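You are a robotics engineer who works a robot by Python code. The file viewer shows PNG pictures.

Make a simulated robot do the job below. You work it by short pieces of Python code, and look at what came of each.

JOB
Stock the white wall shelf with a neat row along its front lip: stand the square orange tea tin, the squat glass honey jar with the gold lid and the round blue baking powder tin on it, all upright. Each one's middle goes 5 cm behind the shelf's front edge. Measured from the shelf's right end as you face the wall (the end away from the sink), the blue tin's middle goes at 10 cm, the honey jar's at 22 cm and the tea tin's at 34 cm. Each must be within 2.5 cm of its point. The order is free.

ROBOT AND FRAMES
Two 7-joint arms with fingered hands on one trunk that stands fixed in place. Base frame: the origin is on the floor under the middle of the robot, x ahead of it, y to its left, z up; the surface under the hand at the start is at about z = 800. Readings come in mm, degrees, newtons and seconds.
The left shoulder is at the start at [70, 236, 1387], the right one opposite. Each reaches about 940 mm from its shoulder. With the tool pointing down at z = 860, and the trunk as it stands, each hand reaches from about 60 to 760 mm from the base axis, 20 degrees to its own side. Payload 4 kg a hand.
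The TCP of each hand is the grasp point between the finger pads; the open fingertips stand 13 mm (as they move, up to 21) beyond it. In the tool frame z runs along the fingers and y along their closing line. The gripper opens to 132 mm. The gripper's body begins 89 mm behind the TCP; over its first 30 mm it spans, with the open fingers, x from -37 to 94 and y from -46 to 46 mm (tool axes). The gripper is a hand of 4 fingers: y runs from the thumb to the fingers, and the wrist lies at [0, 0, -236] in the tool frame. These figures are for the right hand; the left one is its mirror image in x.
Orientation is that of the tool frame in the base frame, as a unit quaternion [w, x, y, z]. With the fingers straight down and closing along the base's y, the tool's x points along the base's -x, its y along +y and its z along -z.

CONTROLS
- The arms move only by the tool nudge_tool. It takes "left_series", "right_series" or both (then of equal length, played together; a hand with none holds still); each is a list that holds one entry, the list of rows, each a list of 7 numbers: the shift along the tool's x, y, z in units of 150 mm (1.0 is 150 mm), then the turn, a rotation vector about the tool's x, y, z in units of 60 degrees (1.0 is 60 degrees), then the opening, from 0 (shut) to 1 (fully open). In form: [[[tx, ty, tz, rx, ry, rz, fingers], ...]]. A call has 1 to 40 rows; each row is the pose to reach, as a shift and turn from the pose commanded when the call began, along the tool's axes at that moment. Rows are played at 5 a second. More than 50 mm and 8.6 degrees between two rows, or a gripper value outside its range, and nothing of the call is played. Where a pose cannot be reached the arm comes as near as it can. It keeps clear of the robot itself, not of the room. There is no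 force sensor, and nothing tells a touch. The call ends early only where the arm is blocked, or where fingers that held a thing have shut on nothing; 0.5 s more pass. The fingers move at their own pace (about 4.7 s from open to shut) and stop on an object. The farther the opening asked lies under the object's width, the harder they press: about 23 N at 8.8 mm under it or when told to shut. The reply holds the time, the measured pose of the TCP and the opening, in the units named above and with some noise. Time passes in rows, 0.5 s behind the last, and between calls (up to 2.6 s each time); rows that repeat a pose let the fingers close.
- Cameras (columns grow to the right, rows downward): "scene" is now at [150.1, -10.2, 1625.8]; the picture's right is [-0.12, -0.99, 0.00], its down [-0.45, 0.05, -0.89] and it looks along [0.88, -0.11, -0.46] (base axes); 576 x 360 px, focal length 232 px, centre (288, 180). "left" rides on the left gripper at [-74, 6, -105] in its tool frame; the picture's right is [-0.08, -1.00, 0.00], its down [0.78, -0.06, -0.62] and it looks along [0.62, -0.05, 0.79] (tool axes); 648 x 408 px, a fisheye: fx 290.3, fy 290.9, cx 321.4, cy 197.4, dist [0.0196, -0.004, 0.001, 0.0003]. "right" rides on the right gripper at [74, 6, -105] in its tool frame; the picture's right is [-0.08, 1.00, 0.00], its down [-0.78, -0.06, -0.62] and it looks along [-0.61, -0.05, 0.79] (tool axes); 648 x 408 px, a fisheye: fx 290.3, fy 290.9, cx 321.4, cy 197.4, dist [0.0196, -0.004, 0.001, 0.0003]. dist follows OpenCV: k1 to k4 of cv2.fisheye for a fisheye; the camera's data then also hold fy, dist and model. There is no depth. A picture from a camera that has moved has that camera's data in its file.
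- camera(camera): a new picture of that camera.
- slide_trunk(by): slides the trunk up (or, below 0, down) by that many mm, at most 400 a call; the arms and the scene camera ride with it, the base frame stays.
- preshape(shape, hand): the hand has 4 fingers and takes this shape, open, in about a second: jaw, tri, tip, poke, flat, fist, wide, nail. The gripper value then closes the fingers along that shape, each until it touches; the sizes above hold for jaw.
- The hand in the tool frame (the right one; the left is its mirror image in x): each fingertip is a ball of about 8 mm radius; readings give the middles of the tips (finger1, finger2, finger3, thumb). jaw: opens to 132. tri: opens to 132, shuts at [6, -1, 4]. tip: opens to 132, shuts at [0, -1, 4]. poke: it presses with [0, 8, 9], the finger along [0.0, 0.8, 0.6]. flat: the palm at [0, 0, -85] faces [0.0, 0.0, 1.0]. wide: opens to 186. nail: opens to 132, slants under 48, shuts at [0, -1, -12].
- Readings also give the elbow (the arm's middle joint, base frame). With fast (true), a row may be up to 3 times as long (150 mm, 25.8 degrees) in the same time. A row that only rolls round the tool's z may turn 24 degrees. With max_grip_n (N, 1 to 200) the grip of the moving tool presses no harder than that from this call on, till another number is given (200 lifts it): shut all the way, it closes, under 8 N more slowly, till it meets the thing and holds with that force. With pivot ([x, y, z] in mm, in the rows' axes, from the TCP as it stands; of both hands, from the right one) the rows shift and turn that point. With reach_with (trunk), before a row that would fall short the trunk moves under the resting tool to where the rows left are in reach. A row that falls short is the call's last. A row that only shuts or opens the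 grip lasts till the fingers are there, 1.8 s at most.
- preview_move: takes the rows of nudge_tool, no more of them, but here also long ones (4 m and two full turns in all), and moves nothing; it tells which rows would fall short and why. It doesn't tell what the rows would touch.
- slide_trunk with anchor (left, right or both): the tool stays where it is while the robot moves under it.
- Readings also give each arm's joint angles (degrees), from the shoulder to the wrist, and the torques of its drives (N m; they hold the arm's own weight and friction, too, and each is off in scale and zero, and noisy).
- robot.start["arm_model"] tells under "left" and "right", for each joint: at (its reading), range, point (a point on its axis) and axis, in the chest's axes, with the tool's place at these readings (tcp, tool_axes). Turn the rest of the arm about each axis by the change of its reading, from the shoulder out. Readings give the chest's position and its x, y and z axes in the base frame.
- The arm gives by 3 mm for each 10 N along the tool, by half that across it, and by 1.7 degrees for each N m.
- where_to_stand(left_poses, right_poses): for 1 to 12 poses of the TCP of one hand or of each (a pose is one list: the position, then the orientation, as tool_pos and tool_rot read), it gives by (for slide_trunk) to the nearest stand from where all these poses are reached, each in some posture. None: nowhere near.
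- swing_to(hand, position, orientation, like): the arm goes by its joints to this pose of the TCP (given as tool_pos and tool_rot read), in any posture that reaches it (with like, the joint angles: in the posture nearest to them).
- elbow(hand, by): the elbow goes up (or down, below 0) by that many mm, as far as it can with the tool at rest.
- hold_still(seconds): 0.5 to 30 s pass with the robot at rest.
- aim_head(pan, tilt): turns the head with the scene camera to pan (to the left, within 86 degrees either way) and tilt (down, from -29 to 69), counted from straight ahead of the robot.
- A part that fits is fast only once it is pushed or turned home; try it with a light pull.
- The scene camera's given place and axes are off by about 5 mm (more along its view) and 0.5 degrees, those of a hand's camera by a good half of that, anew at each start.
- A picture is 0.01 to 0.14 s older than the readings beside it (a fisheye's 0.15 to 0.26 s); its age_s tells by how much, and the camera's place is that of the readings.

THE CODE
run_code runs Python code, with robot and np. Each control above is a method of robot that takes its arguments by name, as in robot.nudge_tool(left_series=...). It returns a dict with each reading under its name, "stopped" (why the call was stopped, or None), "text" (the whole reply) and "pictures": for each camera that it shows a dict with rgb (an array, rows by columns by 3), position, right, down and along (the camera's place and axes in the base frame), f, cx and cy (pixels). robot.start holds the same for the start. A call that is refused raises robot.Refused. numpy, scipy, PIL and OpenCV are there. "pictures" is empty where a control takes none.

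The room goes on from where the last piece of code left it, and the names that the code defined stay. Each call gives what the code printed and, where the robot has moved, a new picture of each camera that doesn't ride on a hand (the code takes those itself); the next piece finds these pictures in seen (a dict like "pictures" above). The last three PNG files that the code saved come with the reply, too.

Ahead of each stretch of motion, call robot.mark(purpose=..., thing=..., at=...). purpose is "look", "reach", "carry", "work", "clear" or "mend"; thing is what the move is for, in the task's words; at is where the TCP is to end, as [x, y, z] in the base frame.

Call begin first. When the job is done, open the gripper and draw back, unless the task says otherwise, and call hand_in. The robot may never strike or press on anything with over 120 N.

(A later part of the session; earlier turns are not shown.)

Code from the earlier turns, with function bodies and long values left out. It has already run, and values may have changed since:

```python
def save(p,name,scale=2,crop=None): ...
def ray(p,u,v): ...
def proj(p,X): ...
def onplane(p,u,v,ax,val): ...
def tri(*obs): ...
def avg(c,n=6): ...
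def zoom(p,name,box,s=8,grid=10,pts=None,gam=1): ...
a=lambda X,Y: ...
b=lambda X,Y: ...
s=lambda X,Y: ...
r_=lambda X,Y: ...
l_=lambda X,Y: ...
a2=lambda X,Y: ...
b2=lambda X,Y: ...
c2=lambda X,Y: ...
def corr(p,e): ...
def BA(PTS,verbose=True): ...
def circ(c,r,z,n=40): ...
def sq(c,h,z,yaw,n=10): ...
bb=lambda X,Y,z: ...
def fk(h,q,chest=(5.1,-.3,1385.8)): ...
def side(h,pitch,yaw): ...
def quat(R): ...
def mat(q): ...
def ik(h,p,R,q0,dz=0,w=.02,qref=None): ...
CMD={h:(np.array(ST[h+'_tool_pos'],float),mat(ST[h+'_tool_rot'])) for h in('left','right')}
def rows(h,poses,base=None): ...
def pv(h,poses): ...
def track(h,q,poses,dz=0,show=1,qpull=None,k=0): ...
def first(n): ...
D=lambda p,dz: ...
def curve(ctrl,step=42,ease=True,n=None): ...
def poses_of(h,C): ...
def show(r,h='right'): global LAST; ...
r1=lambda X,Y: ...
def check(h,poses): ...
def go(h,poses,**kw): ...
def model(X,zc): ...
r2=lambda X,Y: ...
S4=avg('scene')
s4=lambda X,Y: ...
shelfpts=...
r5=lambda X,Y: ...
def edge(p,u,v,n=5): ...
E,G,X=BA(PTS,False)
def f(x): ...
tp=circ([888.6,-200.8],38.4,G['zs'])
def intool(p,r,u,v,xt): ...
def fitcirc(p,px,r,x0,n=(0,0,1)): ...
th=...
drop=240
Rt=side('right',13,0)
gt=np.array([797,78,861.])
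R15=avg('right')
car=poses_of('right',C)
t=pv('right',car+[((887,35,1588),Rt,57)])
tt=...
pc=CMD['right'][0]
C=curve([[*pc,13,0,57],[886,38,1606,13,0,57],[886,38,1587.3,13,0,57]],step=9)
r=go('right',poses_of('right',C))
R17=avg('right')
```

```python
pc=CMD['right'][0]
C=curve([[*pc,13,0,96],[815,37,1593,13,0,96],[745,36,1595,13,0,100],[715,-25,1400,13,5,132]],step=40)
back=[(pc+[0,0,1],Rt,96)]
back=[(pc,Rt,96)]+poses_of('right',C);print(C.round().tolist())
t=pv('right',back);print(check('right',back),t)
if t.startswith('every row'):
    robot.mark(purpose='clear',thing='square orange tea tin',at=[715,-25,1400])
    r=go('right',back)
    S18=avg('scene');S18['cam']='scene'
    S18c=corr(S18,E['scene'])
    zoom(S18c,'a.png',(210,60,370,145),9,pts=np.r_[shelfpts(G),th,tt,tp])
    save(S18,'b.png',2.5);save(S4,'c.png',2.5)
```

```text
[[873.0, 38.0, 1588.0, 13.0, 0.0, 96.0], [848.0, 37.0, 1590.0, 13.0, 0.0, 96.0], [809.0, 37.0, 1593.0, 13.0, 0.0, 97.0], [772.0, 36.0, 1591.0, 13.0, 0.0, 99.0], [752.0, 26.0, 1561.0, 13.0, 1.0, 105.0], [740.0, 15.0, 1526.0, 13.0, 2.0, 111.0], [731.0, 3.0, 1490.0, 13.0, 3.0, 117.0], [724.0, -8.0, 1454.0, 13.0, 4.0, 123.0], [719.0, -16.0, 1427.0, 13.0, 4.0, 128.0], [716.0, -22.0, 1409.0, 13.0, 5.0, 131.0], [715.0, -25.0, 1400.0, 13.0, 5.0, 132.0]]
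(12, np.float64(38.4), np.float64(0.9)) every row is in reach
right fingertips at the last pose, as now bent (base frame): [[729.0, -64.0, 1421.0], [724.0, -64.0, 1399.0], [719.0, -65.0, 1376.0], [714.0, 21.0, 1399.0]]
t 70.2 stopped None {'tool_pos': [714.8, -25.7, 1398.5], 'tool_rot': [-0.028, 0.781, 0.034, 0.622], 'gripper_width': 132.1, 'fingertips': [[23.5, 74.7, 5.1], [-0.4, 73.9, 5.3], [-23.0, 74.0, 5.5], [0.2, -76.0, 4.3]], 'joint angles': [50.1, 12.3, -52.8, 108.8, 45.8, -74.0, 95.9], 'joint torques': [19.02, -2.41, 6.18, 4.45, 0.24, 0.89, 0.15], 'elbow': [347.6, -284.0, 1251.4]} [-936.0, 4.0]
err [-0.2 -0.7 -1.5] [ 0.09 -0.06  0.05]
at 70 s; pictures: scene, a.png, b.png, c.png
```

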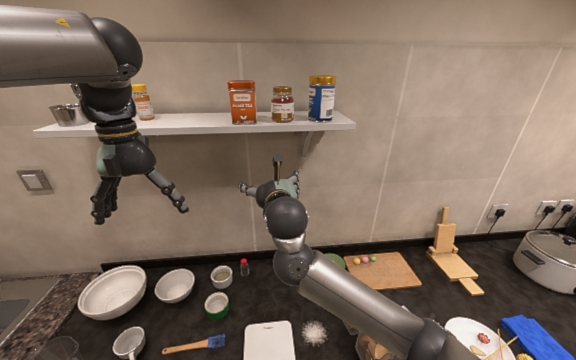

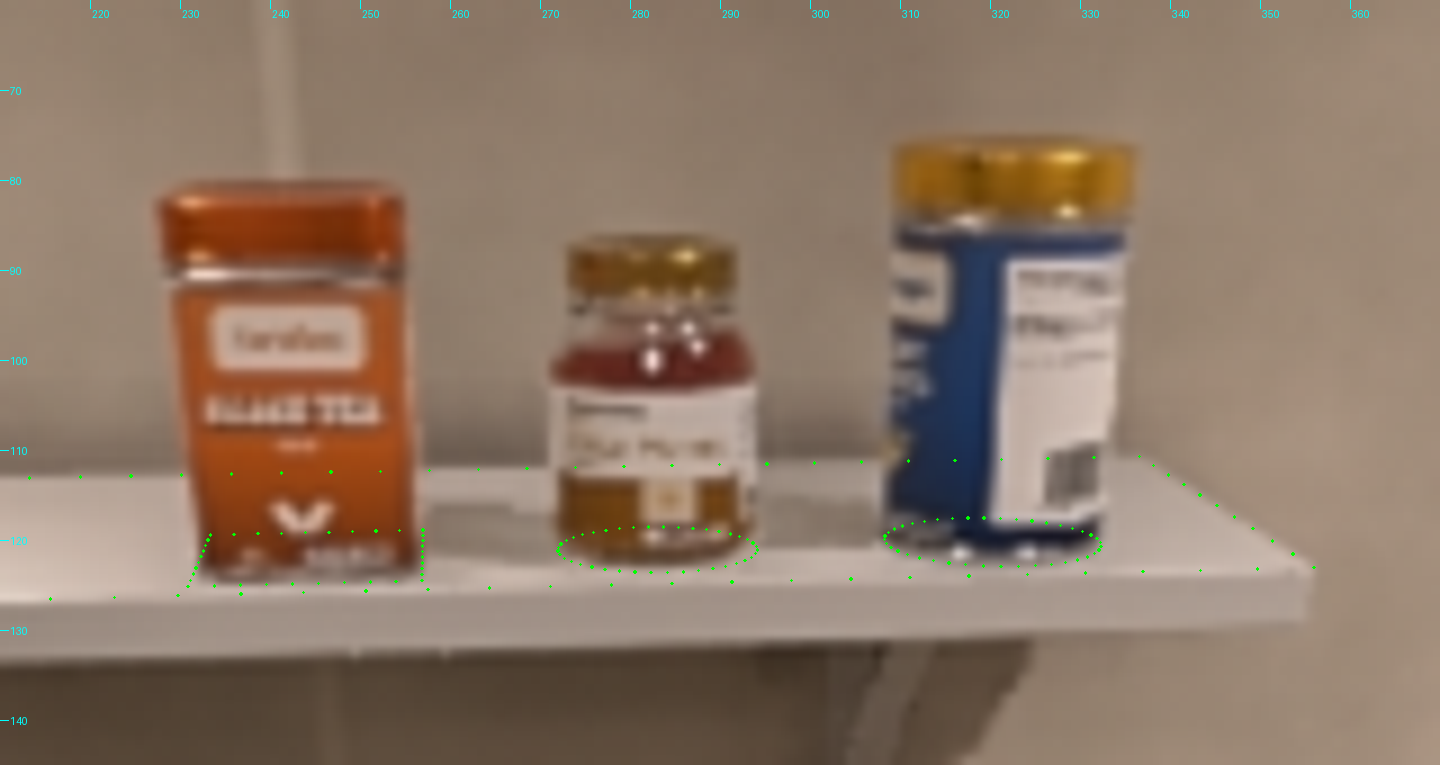

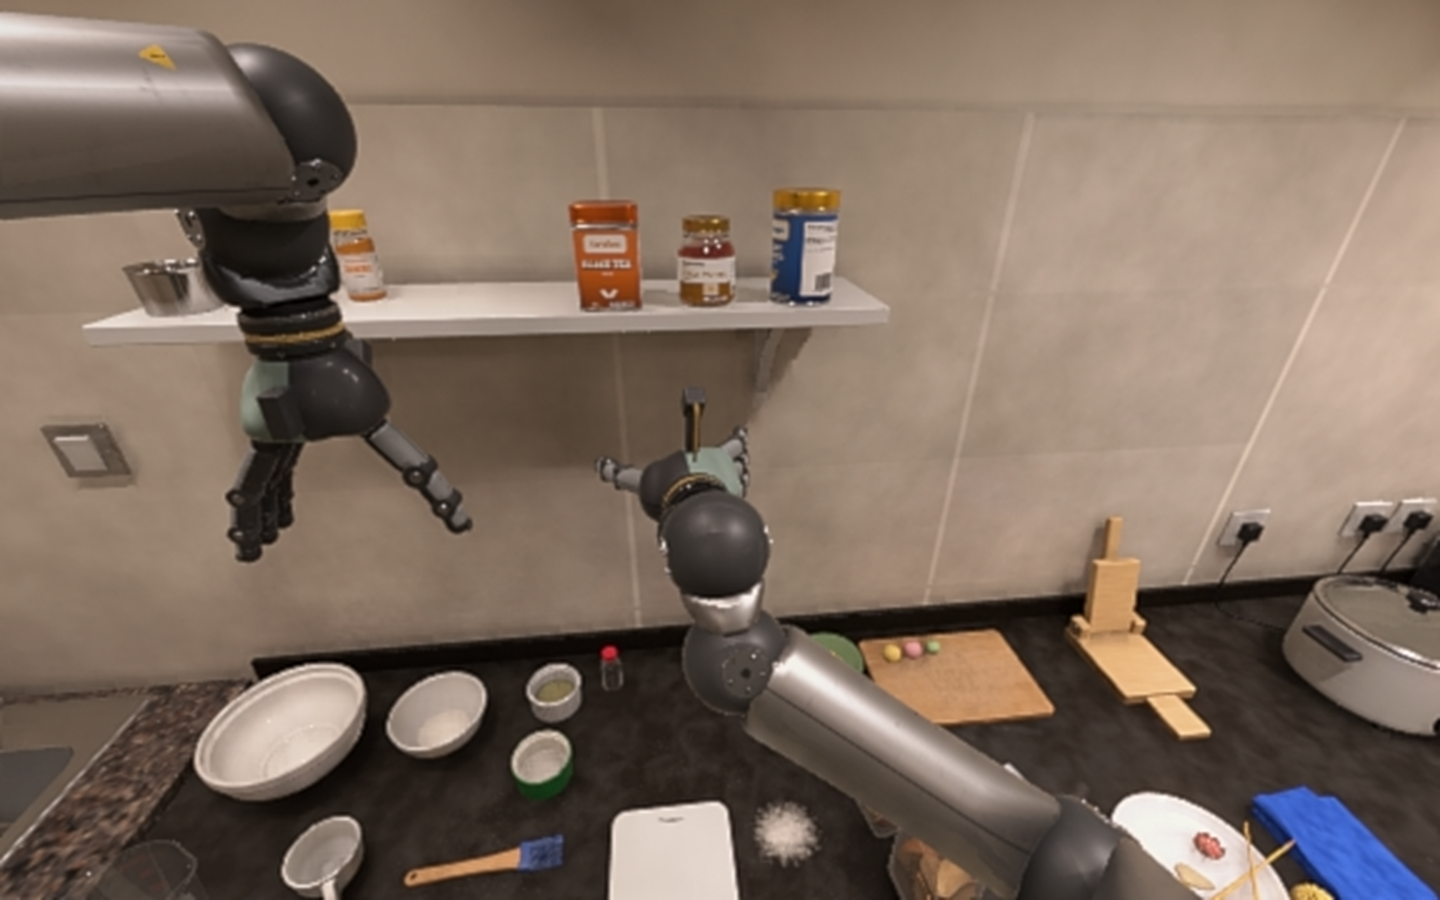

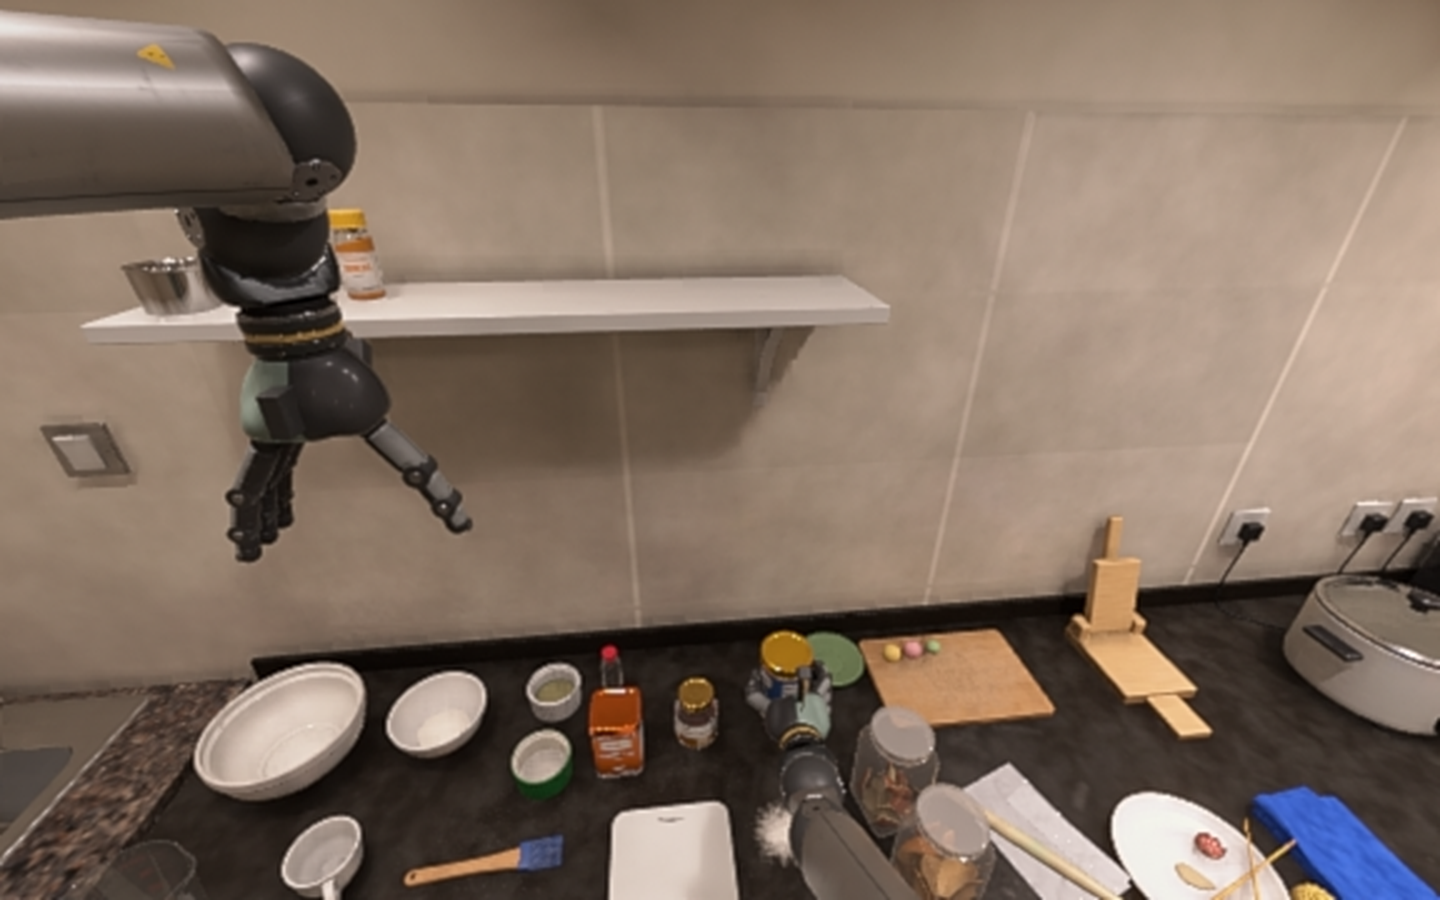

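Request:
hand_in()

```text
Handed in.
```

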